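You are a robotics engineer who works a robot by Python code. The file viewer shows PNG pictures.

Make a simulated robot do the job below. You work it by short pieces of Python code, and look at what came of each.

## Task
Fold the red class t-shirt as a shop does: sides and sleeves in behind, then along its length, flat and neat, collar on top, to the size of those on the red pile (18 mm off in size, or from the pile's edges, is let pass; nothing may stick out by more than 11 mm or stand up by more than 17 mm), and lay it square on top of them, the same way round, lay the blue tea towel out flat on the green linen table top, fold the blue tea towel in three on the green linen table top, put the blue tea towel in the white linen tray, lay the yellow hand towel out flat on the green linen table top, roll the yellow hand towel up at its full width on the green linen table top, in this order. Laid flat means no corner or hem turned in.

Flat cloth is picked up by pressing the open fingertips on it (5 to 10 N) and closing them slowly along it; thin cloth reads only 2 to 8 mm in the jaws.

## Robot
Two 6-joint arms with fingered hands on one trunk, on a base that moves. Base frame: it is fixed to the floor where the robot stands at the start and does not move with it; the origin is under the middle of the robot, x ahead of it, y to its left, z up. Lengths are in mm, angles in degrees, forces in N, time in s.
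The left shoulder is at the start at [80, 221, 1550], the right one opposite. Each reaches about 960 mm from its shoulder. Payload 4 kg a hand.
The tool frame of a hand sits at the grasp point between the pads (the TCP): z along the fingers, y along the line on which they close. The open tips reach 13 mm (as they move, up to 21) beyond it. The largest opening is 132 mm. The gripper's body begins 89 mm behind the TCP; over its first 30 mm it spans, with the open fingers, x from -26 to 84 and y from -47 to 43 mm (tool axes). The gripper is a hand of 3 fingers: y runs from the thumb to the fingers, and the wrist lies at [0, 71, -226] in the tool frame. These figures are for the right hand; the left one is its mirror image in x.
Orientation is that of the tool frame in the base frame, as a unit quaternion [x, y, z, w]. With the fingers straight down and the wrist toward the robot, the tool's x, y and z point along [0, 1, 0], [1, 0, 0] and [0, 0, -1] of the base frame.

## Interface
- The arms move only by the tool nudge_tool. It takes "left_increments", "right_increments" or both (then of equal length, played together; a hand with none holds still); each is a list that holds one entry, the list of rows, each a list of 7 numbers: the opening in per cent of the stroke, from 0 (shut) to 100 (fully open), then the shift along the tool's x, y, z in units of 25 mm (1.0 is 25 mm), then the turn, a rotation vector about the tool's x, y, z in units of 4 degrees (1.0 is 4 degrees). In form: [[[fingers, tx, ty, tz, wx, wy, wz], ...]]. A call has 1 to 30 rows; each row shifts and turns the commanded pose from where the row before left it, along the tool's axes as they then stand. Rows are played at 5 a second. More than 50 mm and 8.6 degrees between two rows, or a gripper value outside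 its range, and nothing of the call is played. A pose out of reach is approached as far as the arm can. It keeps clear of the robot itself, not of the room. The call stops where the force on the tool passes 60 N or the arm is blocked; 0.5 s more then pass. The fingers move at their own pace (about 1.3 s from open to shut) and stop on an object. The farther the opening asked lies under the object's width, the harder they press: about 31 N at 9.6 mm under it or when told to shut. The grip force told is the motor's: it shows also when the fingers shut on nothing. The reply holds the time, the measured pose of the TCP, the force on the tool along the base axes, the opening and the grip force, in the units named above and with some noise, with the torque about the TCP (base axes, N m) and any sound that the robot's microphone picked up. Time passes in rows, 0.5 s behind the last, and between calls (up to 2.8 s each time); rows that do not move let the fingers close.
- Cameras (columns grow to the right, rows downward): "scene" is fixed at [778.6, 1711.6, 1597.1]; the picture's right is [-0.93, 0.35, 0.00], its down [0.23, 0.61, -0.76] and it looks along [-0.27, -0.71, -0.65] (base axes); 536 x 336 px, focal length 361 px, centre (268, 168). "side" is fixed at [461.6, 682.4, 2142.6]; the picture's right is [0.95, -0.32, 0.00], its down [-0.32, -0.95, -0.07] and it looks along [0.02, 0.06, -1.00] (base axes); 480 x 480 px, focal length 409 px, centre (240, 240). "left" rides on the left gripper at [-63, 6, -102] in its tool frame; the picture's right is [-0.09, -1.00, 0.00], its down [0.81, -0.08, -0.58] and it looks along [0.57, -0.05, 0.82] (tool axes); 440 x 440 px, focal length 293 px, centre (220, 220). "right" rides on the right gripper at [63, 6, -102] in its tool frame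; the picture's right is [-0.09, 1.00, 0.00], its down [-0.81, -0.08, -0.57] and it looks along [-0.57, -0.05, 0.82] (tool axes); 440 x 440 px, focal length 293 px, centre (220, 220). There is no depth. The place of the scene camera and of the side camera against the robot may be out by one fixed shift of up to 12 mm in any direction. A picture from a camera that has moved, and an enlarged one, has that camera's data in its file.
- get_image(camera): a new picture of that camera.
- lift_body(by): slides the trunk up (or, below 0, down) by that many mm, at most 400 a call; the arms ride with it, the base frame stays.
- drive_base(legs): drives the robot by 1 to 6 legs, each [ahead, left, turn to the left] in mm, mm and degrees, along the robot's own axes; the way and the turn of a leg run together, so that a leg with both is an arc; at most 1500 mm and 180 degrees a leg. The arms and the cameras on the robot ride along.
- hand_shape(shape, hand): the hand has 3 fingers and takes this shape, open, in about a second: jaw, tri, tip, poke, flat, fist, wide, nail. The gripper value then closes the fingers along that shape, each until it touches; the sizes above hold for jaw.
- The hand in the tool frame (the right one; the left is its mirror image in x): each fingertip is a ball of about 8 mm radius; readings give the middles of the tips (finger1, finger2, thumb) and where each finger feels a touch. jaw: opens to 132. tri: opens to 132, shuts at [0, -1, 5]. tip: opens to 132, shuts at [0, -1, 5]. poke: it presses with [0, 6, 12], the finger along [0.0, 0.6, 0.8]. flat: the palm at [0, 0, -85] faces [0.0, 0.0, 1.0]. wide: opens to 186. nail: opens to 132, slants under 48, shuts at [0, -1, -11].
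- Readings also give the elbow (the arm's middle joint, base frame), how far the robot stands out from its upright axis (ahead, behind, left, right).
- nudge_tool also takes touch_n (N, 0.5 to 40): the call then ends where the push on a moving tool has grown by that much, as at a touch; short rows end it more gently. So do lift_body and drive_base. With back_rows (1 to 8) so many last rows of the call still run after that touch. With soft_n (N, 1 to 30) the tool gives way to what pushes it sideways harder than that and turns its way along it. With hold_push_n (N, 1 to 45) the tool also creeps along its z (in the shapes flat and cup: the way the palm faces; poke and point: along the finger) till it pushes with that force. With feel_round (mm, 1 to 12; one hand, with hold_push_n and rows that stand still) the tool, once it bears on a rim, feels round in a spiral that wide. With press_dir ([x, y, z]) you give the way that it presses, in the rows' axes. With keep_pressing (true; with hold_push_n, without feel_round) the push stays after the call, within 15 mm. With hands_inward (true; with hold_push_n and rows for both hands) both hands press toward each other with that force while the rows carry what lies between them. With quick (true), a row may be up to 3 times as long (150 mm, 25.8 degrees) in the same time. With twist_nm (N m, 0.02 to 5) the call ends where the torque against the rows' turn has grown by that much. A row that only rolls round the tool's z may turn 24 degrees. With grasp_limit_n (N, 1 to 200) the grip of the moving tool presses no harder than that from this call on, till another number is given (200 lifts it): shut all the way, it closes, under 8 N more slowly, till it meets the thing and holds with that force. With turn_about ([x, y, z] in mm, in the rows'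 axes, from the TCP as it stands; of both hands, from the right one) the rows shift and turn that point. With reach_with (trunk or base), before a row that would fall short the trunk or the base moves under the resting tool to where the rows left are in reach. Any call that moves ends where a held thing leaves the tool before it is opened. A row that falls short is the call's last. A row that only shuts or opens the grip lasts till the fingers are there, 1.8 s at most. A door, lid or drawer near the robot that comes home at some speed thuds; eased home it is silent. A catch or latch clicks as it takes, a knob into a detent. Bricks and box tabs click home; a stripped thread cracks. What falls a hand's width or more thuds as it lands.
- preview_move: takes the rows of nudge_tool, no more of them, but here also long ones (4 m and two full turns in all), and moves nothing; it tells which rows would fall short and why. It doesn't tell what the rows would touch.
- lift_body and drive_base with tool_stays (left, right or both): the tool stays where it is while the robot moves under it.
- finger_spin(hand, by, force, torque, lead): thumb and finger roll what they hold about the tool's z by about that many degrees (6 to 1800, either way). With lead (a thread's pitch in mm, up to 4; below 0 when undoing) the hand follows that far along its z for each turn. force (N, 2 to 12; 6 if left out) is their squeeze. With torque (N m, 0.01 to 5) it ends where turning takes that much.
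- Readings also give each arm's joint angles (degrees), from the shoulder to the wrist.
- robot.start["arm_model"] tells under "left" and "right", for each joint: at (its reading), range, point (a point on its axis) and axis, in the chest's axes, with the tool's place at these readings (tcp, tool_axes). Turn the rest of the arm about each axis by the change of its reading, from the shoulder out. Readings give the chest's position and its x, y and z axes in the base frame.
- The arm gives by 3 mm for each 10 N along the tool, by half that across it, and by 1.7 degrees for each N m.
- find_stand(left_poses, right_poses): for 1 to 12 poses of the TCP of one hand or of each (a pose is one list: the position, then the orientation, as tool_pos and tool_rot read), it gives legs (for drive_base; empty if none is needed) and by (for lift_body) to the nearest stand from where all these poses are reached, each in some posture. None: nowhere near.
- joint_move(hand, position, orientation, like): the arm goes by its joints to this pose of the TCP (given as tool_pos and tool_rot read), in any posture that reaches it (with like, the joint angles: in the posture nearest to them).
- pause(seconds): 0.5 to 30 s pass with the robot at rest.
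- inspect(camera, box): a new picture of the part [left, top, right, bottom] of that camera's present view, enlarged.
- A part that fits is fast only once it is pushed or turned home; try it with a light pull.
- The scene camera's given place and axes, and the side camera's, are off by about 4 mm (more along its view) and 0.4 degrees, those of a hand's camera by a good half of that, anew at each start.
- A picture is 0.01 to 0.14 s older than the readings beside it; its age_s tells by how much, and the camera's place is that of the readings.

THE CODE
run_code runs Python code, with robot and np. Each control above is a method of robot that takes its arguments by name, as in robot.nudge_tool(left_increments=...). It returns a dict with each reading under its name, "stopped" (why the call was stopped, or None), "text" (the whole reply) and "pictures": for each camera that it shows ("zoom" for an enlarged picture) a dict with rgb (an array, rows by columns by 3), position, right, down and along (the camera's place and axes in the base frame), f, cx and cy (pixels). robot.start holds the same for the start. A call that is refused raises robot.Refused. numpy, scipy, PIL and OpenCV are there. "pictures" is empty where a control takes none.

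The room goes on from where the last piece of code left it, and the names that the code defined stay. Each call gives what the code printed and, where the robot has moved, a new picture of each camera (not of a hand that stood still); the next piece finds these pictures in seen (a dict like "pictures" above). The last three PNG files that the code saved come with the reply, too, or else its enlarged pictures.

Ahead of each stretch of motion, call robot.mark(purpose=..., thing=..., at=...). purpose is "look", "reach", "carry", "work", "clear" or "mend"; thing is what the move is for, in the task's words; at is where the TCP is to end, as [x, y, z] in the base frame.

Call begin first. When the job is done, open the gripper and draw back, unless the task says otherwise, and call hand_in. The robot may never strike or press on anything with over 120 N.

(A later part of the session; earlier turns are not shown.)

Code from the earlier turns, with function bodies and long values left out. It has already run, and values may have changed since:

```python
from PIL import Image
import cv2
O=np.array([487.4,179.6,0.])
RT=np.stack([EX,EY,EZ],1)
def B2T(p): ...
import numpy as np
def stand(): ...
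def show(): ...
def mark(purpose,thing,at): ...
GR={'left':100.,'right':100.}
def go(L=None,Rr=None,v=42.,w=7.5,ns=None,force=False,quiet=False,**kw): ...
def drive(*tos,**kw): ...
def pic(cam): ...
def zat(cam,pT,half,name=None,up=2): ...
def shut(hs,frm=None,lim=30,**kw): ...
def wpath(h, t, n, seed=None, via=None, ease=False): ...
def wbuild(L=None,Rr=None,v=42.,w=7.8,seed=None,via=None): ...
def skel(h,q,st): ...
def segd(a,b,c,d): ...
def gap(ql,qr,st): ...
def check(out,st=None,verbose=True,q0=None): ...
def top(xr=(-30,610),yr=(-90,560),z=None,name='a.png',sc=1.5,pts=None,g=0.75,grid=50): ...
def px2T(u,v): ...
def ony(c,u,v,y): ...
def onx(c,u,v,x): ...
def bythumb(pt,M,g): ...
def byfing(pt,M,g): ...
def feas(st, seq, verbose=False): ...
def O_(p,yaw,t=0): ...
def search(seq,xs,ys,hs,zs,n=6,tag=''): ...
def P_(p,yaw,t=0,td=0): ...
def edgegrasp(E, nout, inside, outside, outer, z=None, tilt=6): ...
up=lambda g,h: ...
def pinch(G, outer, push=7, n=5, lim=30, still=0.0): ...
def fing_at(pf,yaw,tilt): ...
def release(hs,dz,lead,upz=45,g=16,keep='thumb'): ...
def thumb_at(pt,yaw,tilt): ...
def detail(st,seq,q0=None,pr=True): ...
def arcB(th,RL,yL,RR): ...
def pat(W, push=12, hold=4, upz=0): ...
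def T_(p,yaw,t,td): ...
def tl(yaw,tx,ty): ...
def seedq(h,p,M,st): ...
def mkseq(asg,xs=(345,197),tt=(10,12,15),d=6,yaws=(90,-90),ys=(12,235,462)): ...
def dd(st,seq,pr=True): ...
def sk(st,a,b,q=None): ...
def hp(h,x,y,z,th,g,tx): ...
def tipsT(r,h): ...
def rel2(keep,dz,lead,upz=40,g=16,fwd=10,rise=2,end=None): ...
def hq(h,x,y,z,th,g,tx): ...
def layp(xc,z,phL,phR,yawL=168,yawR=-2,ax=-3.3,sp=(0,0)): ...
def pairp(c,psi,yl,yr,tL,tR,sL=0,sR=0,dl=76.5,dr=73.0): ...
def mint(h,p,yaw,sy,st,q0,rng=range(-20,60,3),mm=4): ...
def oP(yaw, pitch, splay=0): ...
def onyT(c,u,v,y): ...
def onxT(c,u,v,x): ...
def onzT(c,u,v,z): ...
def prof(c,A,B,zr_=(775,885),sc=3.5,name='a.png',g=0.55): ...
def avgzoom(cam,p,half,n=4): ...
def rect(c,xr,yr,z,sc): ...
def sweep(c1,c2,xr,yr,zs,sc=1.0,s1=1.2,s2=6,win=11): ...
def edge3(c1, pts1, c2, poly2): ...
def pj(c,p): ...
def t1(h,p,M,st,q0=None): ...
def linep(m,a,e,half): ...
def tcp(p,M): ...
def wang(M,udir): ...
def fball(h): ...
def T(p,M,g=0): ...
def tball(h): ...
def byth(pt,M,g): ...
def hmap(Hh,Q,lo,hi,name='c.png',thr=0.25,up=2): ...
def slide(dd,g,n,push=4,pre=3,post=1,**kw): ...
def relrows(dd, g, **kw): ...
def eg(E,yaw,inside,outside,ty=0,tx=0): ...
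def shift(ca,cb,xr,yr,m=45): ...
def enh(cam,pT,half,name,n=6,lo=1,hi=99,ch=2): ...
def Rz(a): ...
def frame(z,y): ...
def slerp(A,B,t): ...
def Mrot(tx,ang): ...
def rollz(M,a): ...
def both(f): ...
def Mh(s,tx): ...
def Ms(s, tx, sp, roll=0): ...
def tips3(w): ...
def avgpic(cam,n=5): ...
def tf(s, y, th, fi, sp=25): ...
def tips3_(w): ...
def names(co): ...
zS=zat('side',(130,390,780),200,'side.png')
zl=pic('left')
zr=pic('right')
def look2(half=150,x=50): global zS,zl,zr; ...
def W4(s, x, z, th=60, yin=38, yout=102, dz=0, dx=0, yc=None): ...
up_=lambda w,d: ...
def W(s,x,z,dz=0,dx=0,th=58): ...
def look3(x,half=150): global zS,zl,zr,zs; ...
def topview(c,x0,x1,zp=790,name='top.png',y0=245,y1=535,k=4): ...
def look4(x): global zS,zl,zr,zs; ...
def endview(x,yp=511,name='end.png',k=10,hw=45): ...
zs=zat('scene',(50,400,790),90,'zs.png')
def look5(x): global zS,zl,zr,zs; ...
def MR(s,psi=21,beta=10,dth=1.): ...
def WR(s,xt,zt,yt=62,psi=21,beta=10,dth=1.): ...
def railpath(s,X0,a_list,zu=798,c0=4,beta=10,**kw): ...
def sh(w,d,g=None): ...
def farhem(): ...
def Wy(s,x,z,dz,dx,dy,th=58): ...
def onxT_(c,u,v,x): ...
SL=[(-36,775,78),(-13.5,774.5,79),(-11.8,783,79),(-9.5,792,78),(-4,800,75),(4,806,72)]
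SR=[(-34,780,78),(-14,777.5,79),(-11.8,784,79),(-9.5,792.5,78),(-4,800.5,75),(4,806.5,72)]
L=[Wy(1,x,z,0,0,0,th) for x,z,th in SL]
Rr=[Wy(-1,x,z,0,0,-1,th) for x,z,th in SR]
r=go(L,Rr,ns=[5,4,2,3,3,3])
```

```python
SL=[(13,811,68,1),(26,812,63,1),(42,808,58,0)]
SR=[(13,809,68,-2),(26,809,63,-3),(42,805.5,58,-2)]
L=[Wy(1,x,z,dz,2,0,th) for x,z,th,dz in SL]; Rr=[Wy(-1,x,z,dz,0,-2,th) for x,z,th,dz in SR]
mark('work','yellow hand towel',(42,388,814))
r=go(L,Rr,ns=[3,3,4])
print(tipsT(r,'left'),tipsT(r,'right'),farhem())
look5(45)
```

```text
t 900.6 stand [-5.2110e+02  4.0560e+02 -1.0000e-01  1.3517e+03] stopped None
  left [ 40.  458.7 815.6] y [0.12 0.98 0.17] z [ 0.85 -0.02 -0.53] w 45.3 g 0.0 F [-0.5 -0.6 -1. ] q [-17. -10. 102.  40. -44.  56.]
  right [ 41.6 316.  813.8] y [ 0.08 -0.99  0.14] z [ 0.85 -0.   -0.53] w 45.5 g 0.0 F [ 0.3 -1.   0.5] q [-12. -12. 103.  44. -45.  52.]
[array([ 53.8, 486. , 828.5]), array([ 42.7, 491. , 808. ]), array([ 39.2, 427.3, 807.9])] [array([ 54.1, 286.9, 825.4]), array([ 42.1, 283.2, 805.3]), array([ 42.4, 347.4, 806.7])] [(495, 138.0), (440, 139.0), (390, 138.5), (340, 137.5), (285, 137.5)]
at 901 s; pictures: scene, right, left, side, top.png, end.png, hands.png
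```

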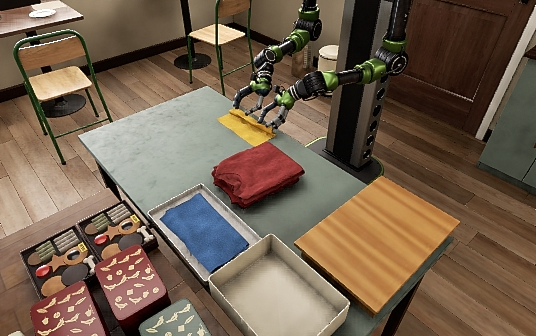

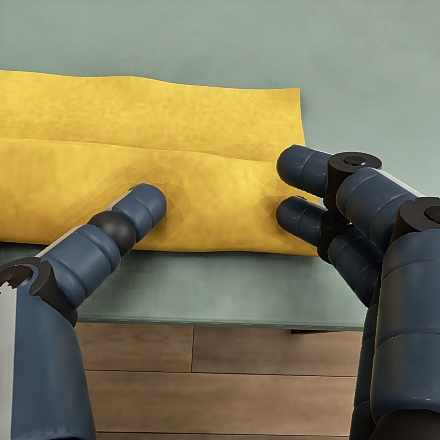

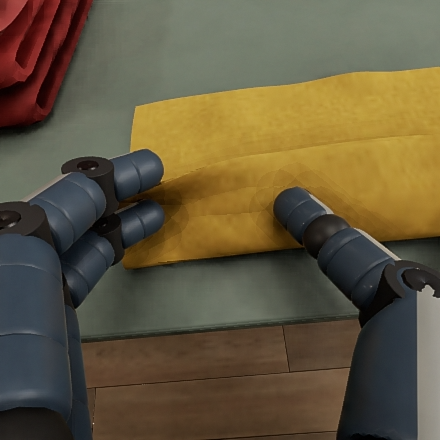

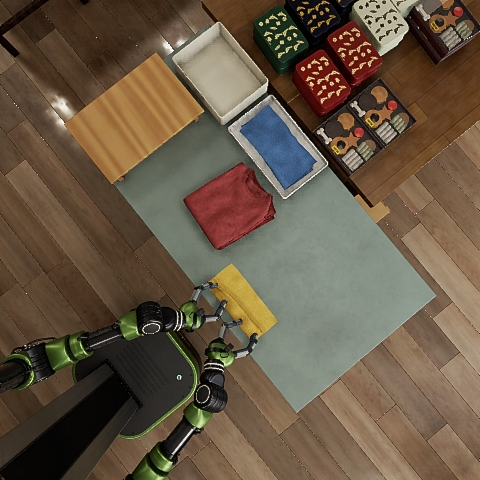

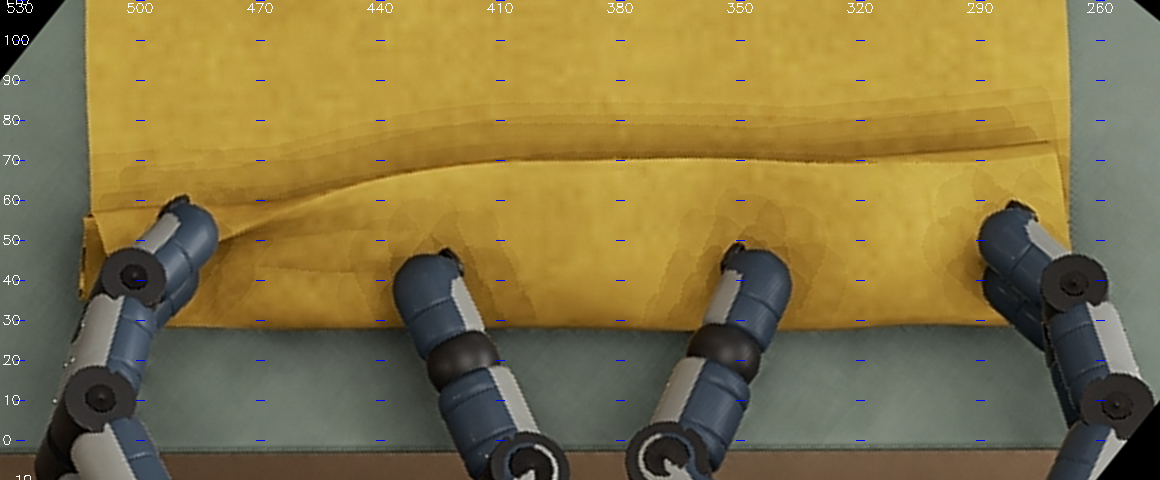

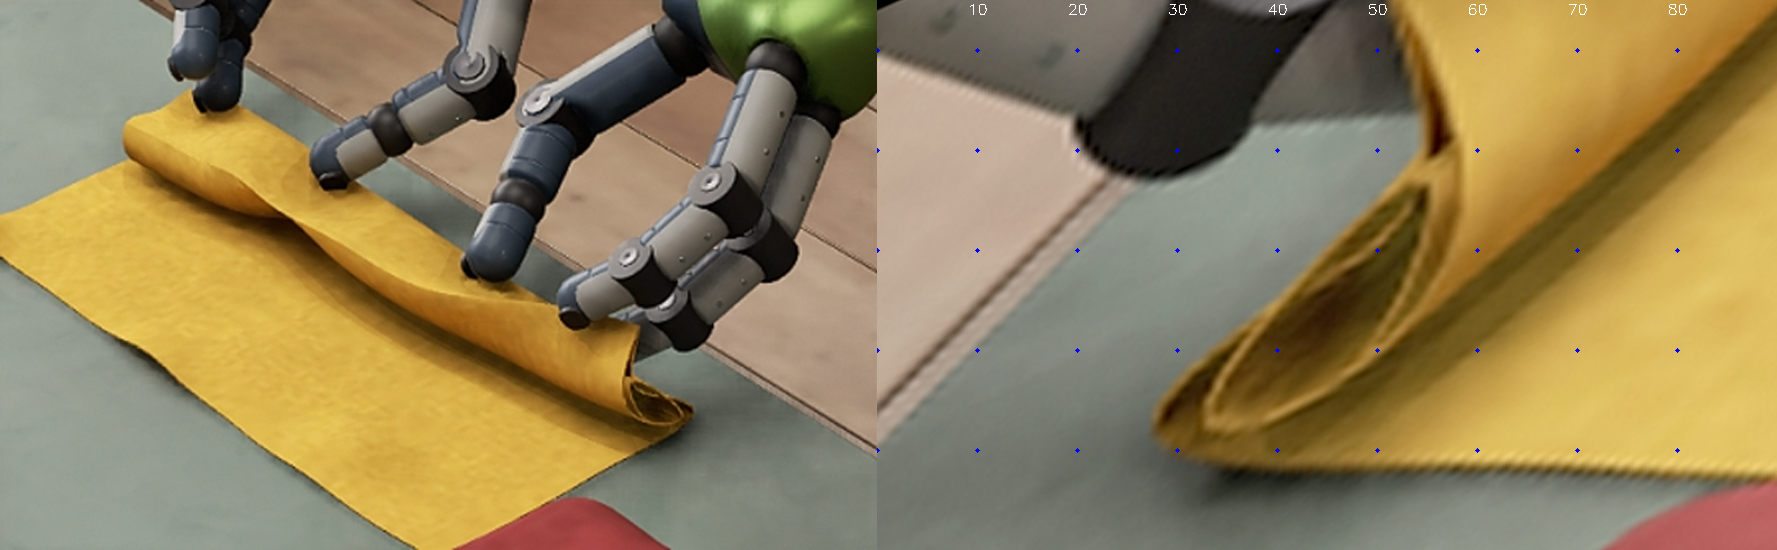

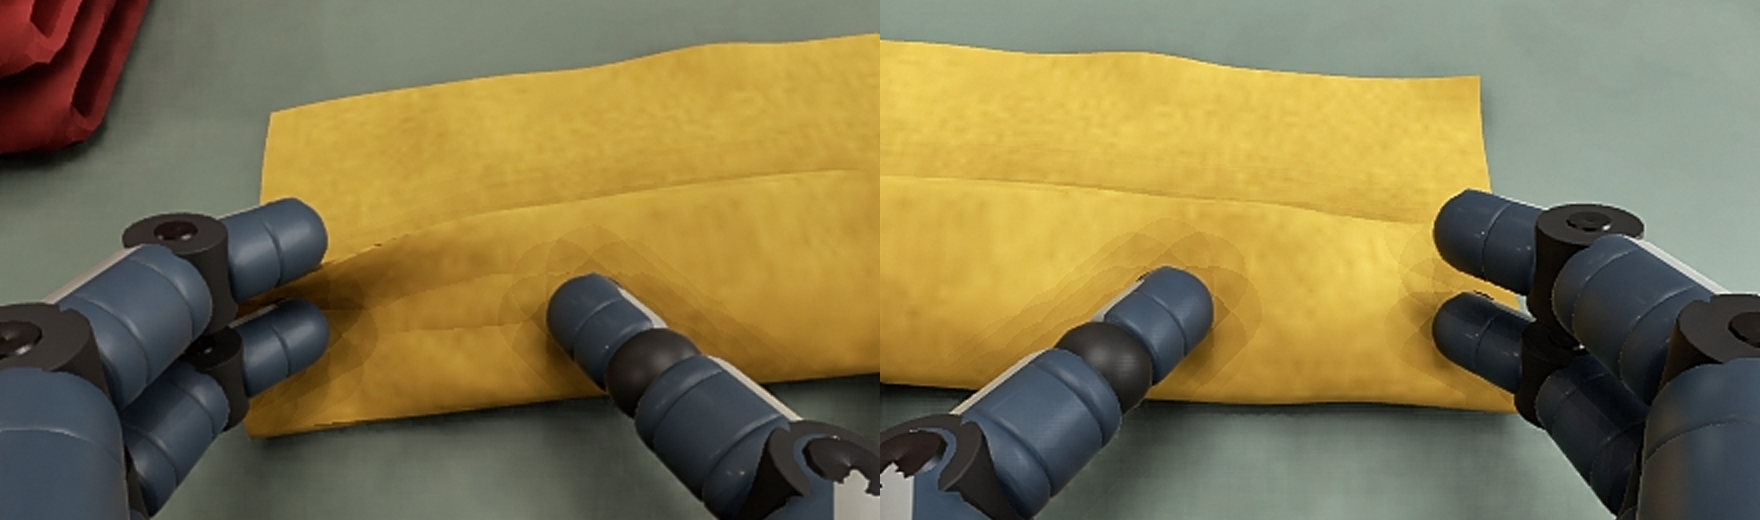

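```python
SL=[(40,821,62,2),(48,822,64,2),(58,807,60,0),(76,803,58,0)]
SR=[(44,805.5,58,-1.5),(50,804.5,58,-1),(58,803.5,58,-1),(76,803,58,-.5)]
L=[Wy(1,x,z,dz,0,0,th) for x,z,th,dz in SL]; Rr=[Wy(-1,x,z,dz,0,-2,th) for x,z,th,dz in SR]
mark('work','yellow hand towel',(76,388,810))
r=go(L,Rr,ns=[3,2,3,4])
print(tipsT(r,'left'),tipsT(r,'right'),farhem())
look5(60)
```

```text
t 903.4 stand [-5.2110e+02  4.0560e+02 -1.0000e-01  1.3517e+03] stopped None
  left [ 75.8 461.3 811.5] y [0.08 0.98 0.18] z [ 0.85  0.02 -0.53] w 45.3 g 0.2 F [-0.  -0.1 -0.1] q [-17.  -5.  96.  38. -42.  58.]
  right [ 73.5 315.3 808.8] y [ 0.09 -0.98  0.16] z [ 0.85 -0.01 -0.53] w 45.3 g 0.1 F [ 1.2  0.3 -1. ] q [-11.  -7.  98.  44. -46.  51.]
[array([ 88.4, 489.1, 824.7]), array([ 77.1, 493.7, 804.2]), array([ 76.2, 430. , 803.6])] [array([ 86.4, 286.6, 821. ]), array([ 74.1, 283.8, 801.3]), array([ 74.1, 346.6, 801. ])] [(495, 139.0), (440, 139.5), (390, 138.0), (340, 137.5), (285, 137.5)]
at 903 s; pictures: scene, right, left, side, top.png, end.png, hands.png
```

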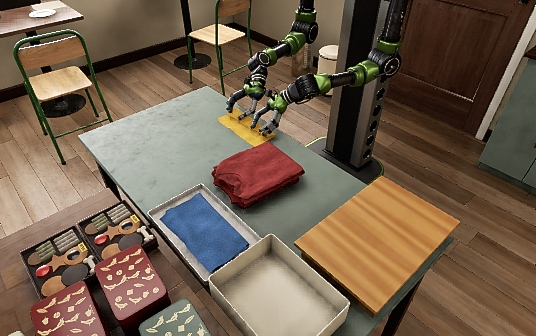

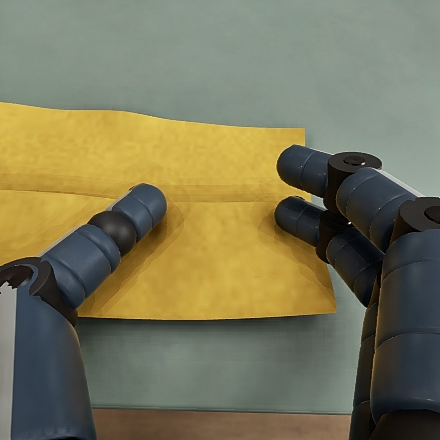

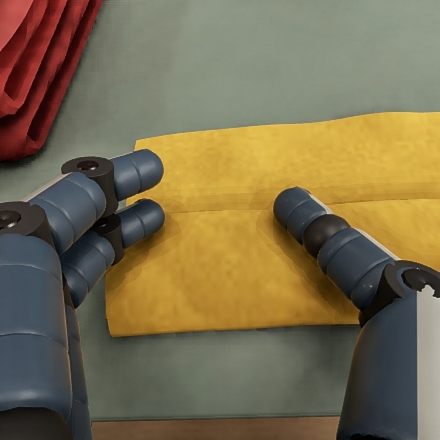

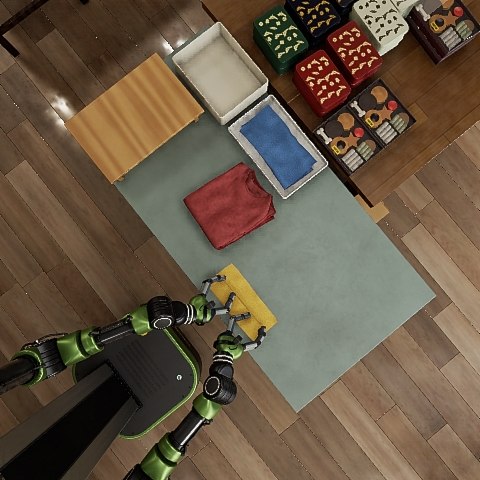

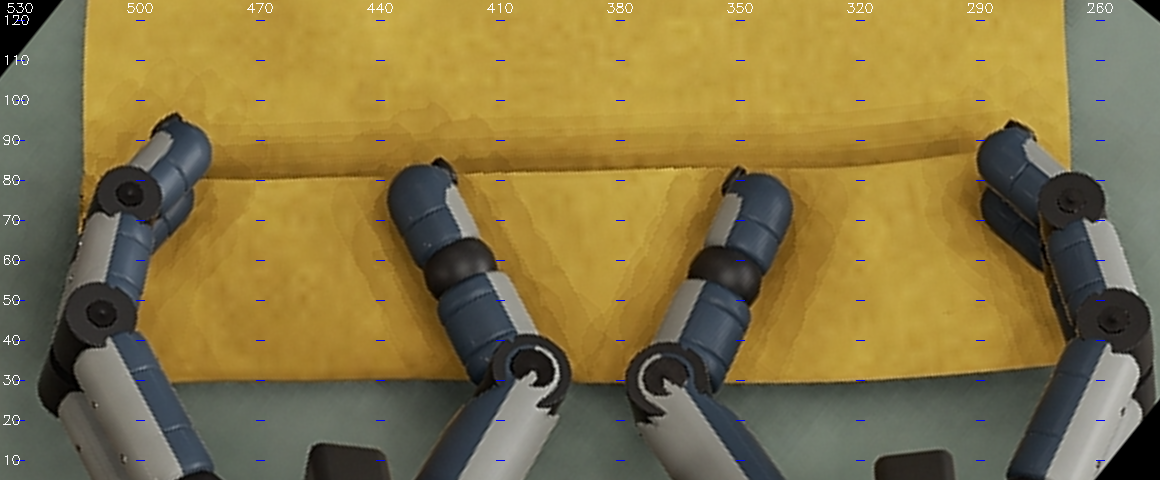

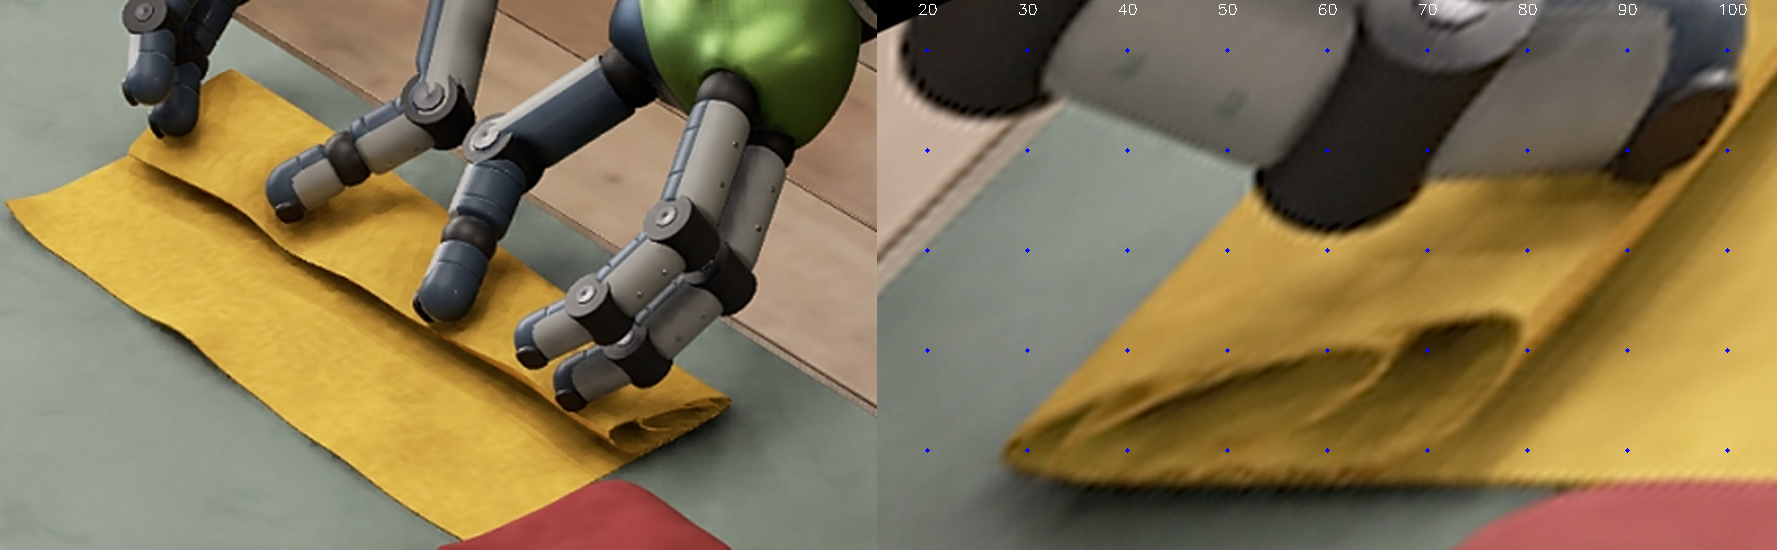

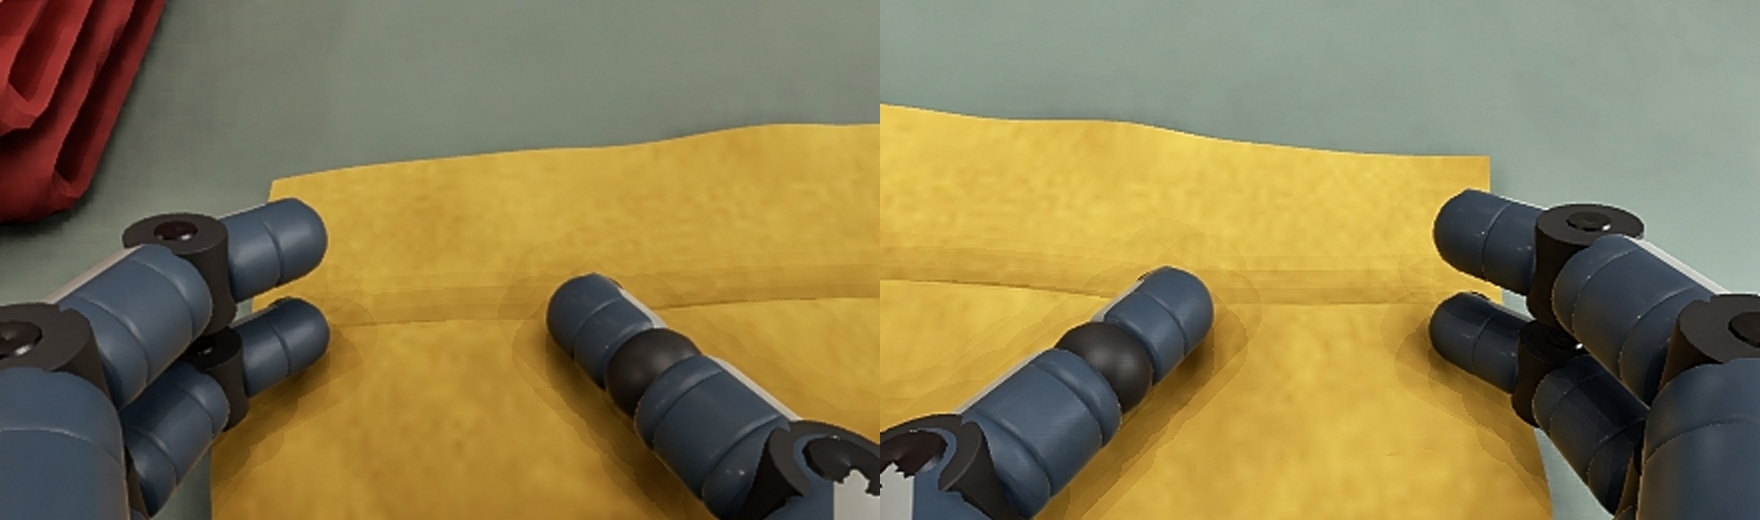

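```python
L=[Wy(1,x,z,-1.5,0,0,th) for x,z,th in [(80,815,52),(95,812,25),(96,796,12)]]
Rr=[Wy(-1,x,z,-1.5,2,-2,th) for x,z,th in [(80,815,52),(97,812,25),(98,796,12)]]
mark('reach','yellow hand towel',(100,388,797))
r=go(L,Rr,ns=[2,5,3])
L=[Wy(1,96,790.3,-1.5,0,0,12),Wy(1,66,790.3,-1.5,0,0,12)]; Rr=[Wy(-1,98,790.3,-1.5,2,-2,12),Wy(-1,68,790.3,-1.5,2,-2,12)]
mark('work','yellow hand towel',(70,388,797))
r=go(L,Rr,ns=[2,6])
print(tipsT(r,'left'),tipsT(r,'right'),farhem())
look5(40)
```

```text
t 905.9 stand [-5.2110e+02  4.0560e+02 -1.0000e-01  1.3516e+03] stopped None
  left [101.7 459.8 800.1] y [0.18 0.98 0.03] z [ 0.21 -0.01 -0.98] w 45.3 g 0.0 F [0.4 0.5 0.5] q [-10.  21.  77.  38. -87.  87.]
  right [104.8 315.1 802.8] y [ 0.22 -0.97  0.03] z [ 0.2   0.01 -0.98] w 45.3 g 0.0 F [0.8 0.4 0.1] q [ -7.  22.  76.  39. -91.  83.]
t 908.0 stand [-5.2110e+02  4.0560e+02 -1.0000e-01  1.3514e+03] stopped None
  left [ 74.  459.4 795.6] y [0.18 0.98 0.03] z [ 0.21 -0.01 -0.98] w 46.2 g 0.2 F [1.8 0.1 3.2] q [-11.  16.  83.  38. -88.  88.]
  right [ 75.3 316.9 797.3] y [ 0.21 -0.98  0.03] z [ 0.21  0.01 -0.98] w 46.6 g 0.1 F [ 1.6 -0.1  6.2] q [ -8.  16.  83.  39. -91.  84.]
[array([ 92.2, 487.2, 794.8]), array([ 68.5, 491.9, 788.7]), array([ 68.7, 427.9, 790.8])] [array([ 93.9, 288.8, 796.3]), array([ 71.5, 284.4, 790.6]), array([ 69.1, 348.1, 791.8])] [(495, 110.0), (440, 112.5), (390, 112.5), (340, 111.0), (285, 280.0)]
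at 908 s; pictures: scene, right, left, side, top.png, end.png, hands.png
```

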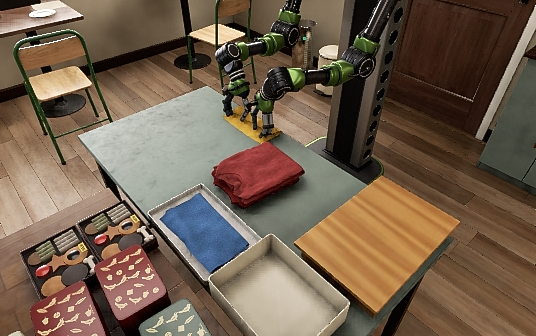

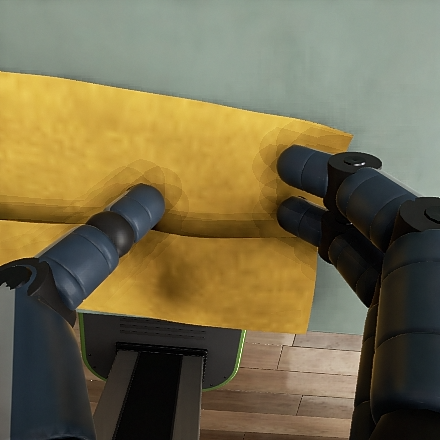

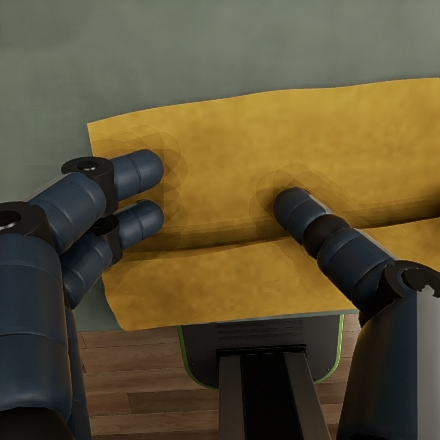

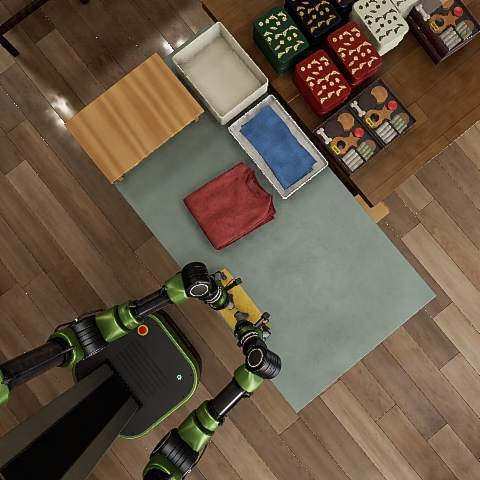

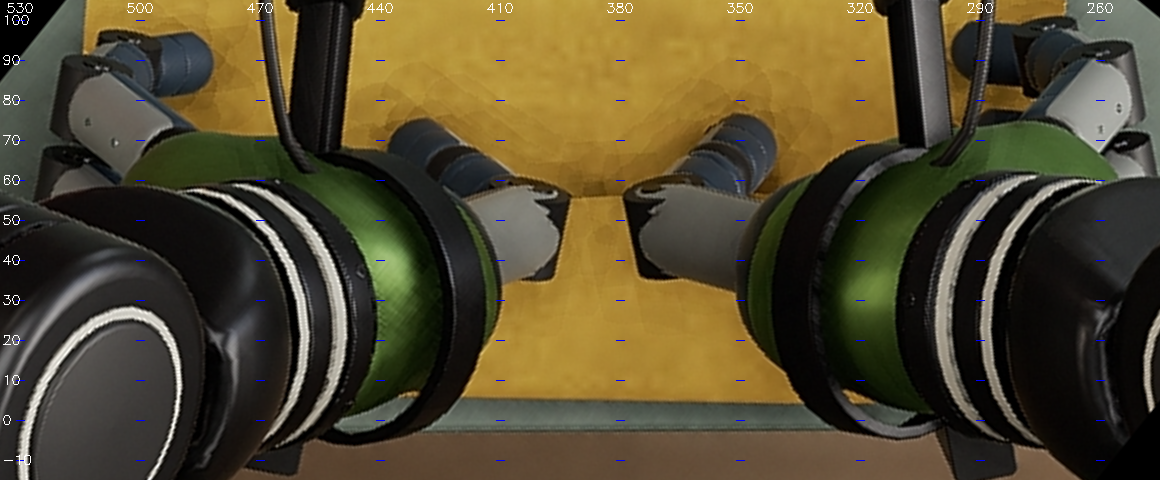

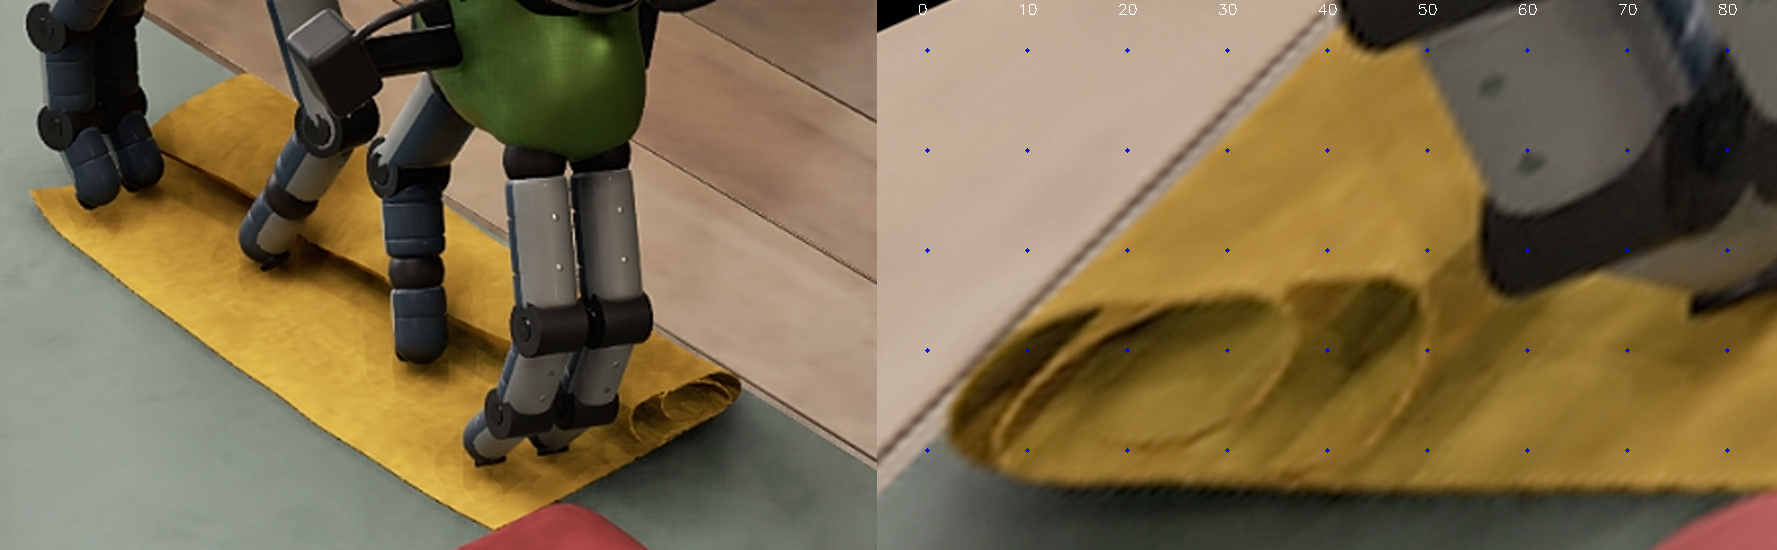

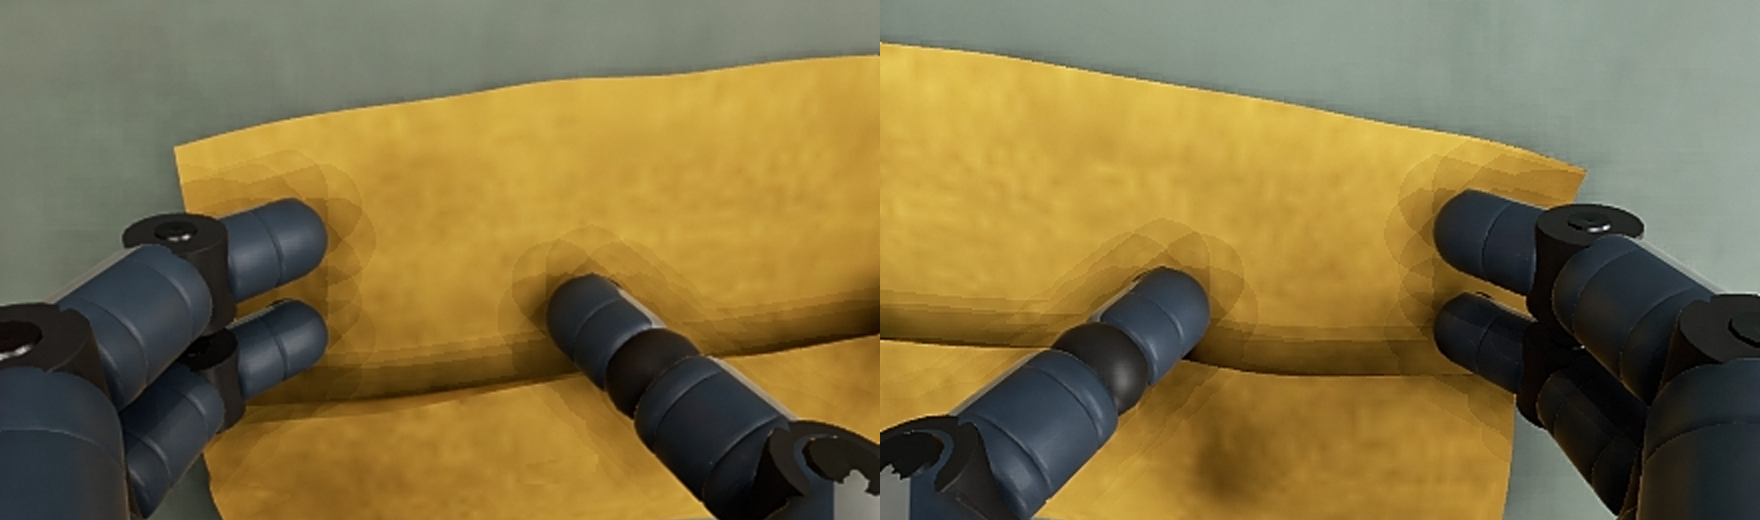

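```python
mark('carry','yellow hand towel',(68,533,797))
r=relrows({'left':[(-3,0,-.3)]*2,'right':[(-3,0,0)]*2},{'left':GR['left'],'right':GR['right']})
st=stand(); drive((st[0],st[1]+145,st[2]))
YC=389.+stand()[1]-st[1]; print(YC)
def topview(c,x0,x1,zp=790,name='top.png',y0=None,y1=None,k=4):
    y0=round(YC-144) if y0 is None else y0; y1=y0+290 if y1 is None else y1
    ys=np.arange(y1,y0,-1/k); xs=np.arange(x1,x0,-1/k)
    Yg,Xg=np.meshgrid(ys,xs); P=np.stack([Xg,Yg,np.full_like(Xg,zp)],-1)@RT.T+O-c['position']
    d=P@c['along']; u=c['cx']+c['f']*(P@c['right'])/d; v=c['cy']+c['f']*(P@c['down'])/d
    im=cv2.remap(c['rgb'],(u-.5).astype('f4'),(v-.5).astype('f4'),cv2.INTER_CUBIC)
    yl=range(int(np.ceil((y0+10)/30)*30),int(y1),30)
    for xx in range(int(np.ceil(x0/10)*10),int(x1)+1,10):
        rw=int((x1-xx)*k)
        for yy in yl: cc=int((y1-yy)*k); cv2.line(im,(cc-4,rw),(cc+4,rw),(0,0,255),1)
        cv2.putText(im,str(xx),(2,rw+4),0,.45,(255,255,255),1)
    for yy in yl: cv2.putText(im,str(yy),(int((y1-yy)*k)-14,12),0,.45,(255,255,255),1)
    if name: Image.fromarray(im).save(name)
    return im
def look5(x,yp=None):
    global zl,zr,zS,zs
    zl=pic('left'); zr=pic('right')
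    zS=zat('side',(x,YC,780),140,'top.png'); zs=zat('scene',(x,YC+20,790),90,'top.png')
    endview(x,yp=YC+123 if yp is None else yp,name='end.png'); e=np.array(Image.open('end.png'))
    a=topview(zS,x-55,x+65,name=None)
    b=np.hstack([cv2.resize(zs['rgb'],None,fx=550/336,fy=550/336,interpolation=cv2.INTER_CUBIC)[:550],e[:550,:,:3]])
    Image.fromarray(a).save('top.png'); Image.fromarray(b).save('end.png')
    im=np.hstack([cv2.resize(z_['rgb'],None,fx=2,fy=2,interpolation=cv2.INTER_CUBIC)[100:620] for z_ in (zl,zr)]); Image.fromarray(im).save('hands.png')
look5(40)
```

```text
t 908.8 stand [-5.2110e+02  4.0560e+02 -1.0000e-01  1.3514e+03] stopped None
  left [ 68.  460.  796.2] y [0.18 0.98 0.04] z [ 0.21 -0.   -0.98] w 45.7 g 0.1 F [2.  0.5 5.5] q [-11.  16.  84.  38. -88.  89.]
  right [ 70.5 317.2 796.4] y [ 0.21 -0.98  0.03] z [ 0.21  0.01 -0.98] w 46.6 g 0.1 F [ 0.4 -0.8  5.9] q [ -8.  16.  84.  39. -91.  84.]
t 911.1 stand [-5.2050e+02  5.4590e+02 -4.0000e-01  1.3509e+03] stopped None
  left [ 66.5 603.4 797. ] y [0.18 0.98 0.03] z [ 0.21 -0.01 -0.98] w 45.7 g 0.0 F [-0.1 -2.4  6.6] q [-11.  16.  84.  38. -88.  89.]
  right [ 68.6 459.7 796.7] y [ 0.21 -0.98  0.03] z [ 0.21  0.01 -0.98] w 45.9 g 0.0 F [-0.1  1.1  4.5] q [ -8.  16.  84.  39. -91.  84.]
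529.2760679017258
at 911 s; pictures: scene, right, left, side, top.png, end.png, hands.png
```

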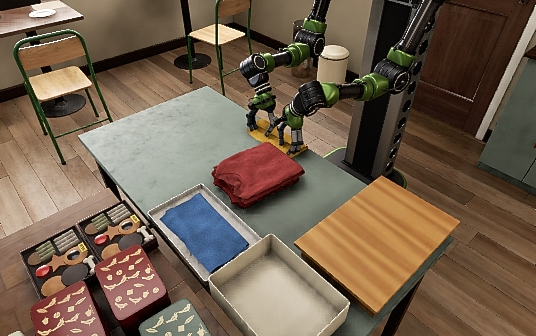

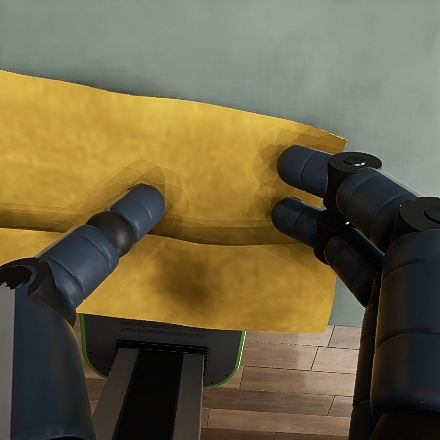

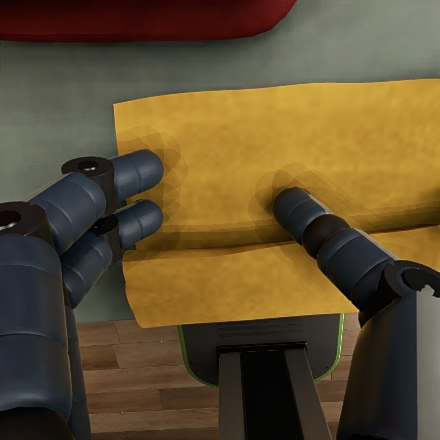

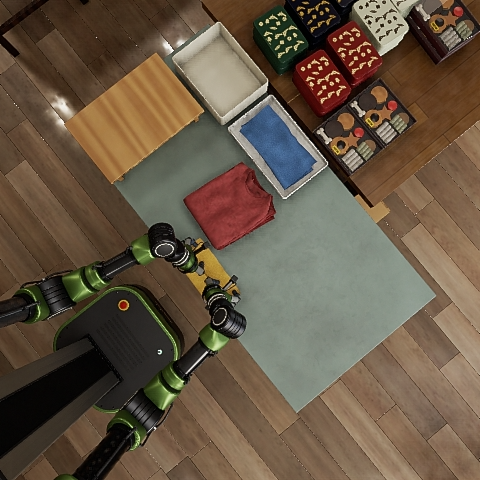

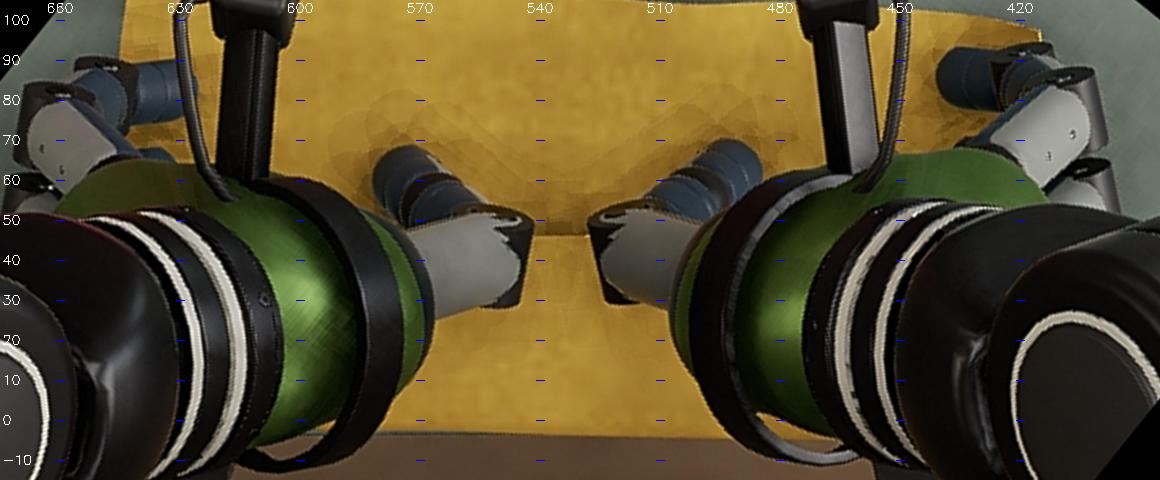

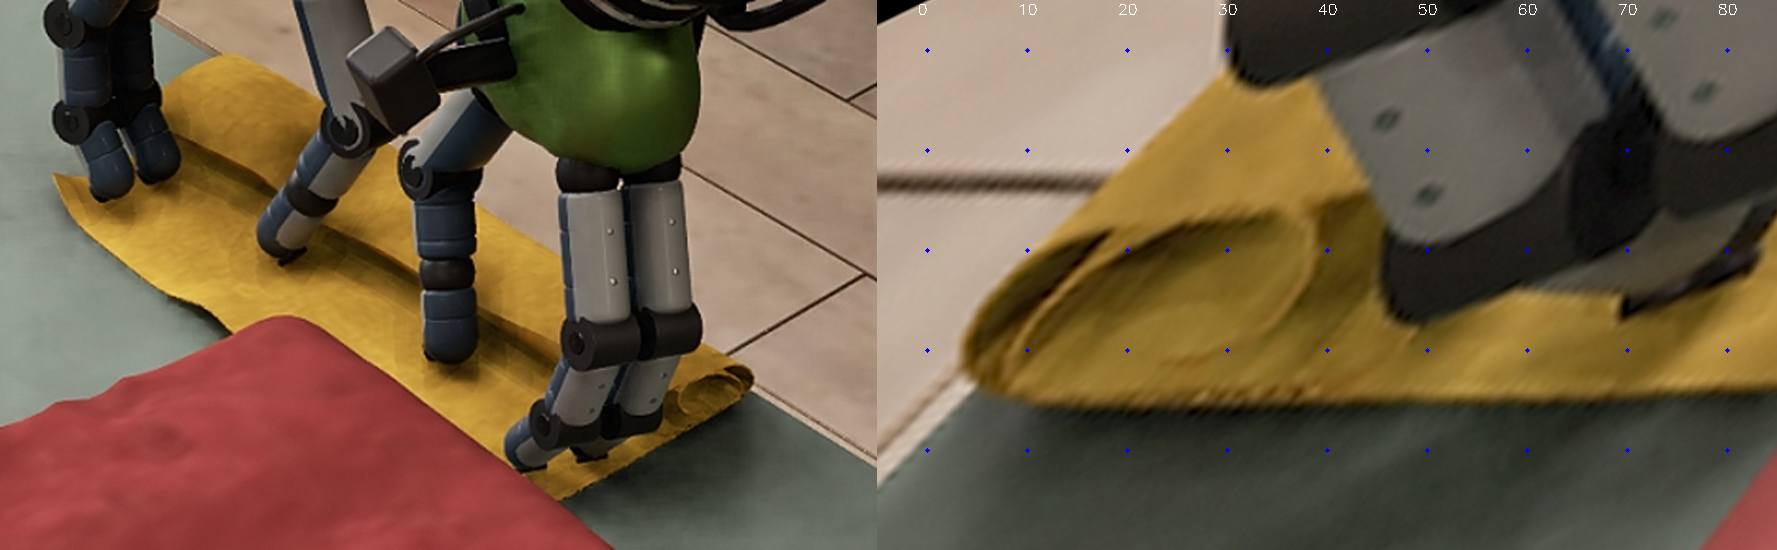

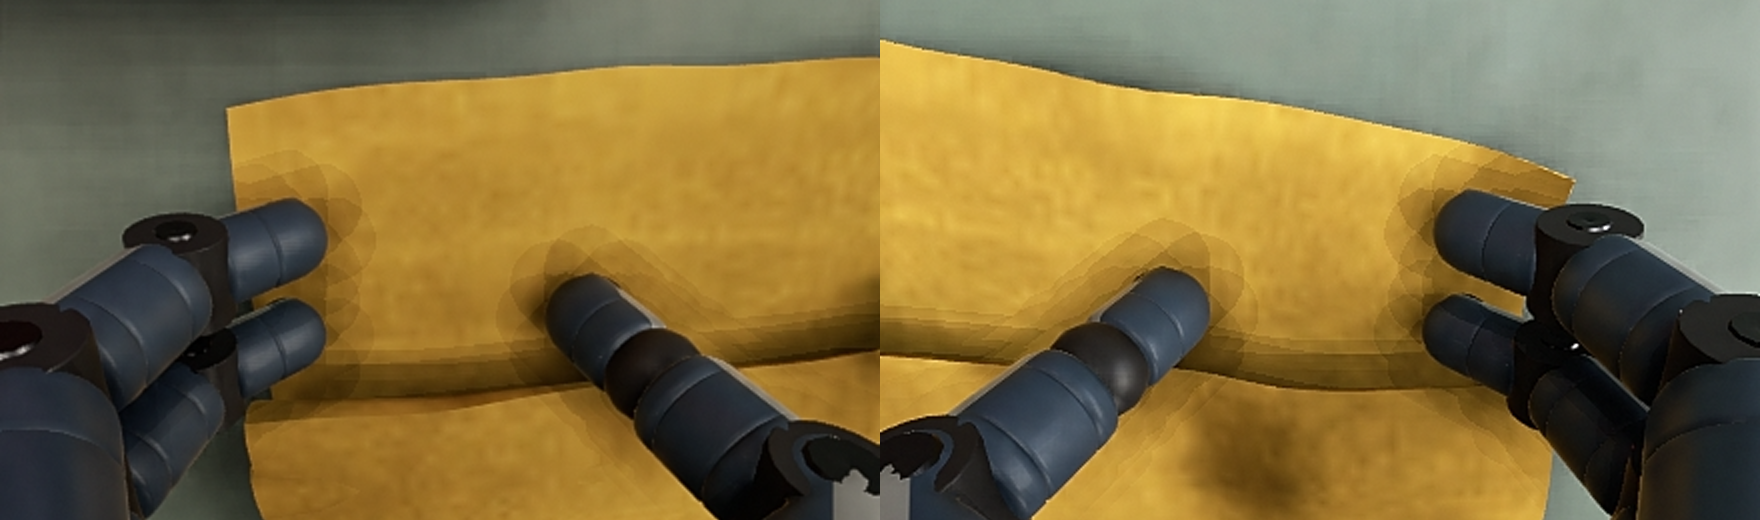

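```python
import inspect as _insp
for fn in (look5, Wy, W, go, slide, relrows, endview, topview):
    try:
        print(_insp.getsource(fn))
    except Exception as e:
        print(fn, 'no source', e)
show()
look5(30, 647)
```

```text
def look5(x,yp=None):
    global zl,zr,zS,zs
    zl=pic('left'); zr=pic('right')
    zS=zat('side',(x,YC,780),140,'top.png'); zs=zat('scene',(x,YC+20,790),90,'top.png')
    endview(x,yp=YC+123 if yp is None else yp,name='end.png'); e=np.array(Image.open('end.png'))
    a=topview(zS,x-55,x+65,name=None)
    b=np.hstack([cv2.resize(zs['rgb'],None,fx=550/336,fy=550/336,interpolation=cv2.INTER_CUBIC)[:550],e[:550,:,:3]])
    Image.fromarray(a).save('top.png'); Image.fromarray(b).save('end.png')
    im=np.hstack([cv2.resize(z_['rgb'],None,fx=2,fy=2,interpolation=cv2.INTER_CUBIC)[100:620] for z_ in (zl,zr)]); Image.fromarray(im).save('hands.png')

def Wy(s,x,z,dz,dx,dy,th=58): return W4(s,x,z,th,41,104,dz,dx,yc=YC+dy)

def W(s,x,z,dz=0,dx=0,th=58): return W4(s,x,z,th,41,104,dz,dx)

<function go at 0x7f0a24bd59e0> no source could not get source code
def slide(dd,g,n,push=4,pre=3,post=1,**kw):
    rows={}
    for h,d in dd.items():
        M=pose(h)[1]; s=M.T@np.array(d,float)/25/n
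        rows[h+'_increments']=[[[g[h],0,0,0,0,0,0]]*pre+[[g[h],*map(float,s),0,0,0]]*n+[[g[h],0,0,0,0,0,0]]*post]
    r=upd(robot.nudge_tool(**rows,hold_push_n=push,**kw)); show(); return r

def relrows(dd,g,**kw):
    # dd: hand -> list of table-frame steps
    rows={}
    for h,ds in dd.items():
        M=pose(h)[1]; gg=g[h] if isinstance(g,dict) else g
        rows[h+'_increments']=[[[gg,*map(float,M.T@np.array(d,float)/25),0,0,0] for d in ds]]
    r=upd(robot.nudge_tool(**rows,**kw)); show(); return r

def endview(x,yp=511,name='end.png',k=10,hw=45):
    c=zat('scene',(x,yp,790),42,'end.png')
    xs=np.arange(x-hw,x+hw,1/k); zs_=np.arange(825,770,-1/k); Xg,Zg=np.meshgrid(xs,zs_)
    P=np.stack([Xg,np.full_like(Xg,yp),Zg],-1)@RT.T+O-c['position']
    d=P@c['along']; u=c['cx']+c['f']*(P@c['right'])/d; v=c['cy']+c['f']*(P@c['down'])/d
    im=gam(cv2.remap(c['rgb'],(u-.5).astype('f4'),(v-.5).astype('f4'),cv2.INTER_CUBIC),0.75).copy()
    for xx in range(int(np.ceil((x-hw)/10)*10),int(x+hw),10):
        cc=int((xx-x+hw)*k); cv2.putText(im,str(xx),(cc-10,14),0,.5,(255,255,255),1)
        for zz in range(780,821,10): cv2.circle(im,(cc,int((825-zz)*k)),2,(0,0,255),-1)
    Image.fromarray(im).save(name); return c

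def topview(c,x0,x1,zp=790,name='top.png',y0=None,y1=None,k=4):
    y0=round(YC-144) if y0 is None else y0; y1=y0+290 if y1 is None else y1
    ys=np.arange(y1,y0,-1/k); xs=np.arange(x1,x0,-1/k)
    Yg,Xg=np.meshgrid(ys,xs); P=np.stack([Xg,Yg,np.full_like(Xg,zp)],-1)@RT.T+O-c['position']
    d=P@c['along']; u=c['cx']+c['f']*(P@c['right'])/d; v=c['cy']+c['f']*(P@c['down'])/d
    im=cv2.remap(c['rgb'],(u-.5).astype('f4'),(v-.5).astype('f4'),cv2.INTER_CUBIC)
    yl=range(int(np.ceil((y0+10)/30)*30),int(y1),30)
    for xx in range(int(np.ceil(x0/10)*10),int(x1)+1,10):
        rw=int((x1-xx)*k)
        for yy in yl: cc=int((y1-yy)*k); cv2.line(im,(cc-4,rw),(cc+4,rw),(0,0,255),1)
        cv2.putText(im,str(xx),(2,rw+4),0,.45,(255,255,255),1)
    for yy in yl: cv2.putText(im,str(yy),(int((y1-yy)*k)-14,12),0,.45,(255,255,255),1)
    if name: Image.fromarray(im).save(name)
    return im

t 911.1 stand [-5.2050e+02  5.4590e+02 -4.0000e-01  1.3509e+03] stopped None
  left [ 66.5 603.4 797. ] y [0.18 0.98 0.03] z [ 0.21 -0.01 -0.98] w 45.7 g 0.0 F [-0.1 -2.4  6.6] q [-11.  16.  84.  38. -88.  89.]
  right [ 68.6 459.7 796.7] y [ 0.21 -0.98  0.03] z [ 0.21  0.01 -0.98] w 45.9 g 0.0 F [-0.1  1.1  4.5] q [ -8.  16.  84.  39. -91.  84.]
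at 911 s; pictures: top.png, end.png, hands.png
```

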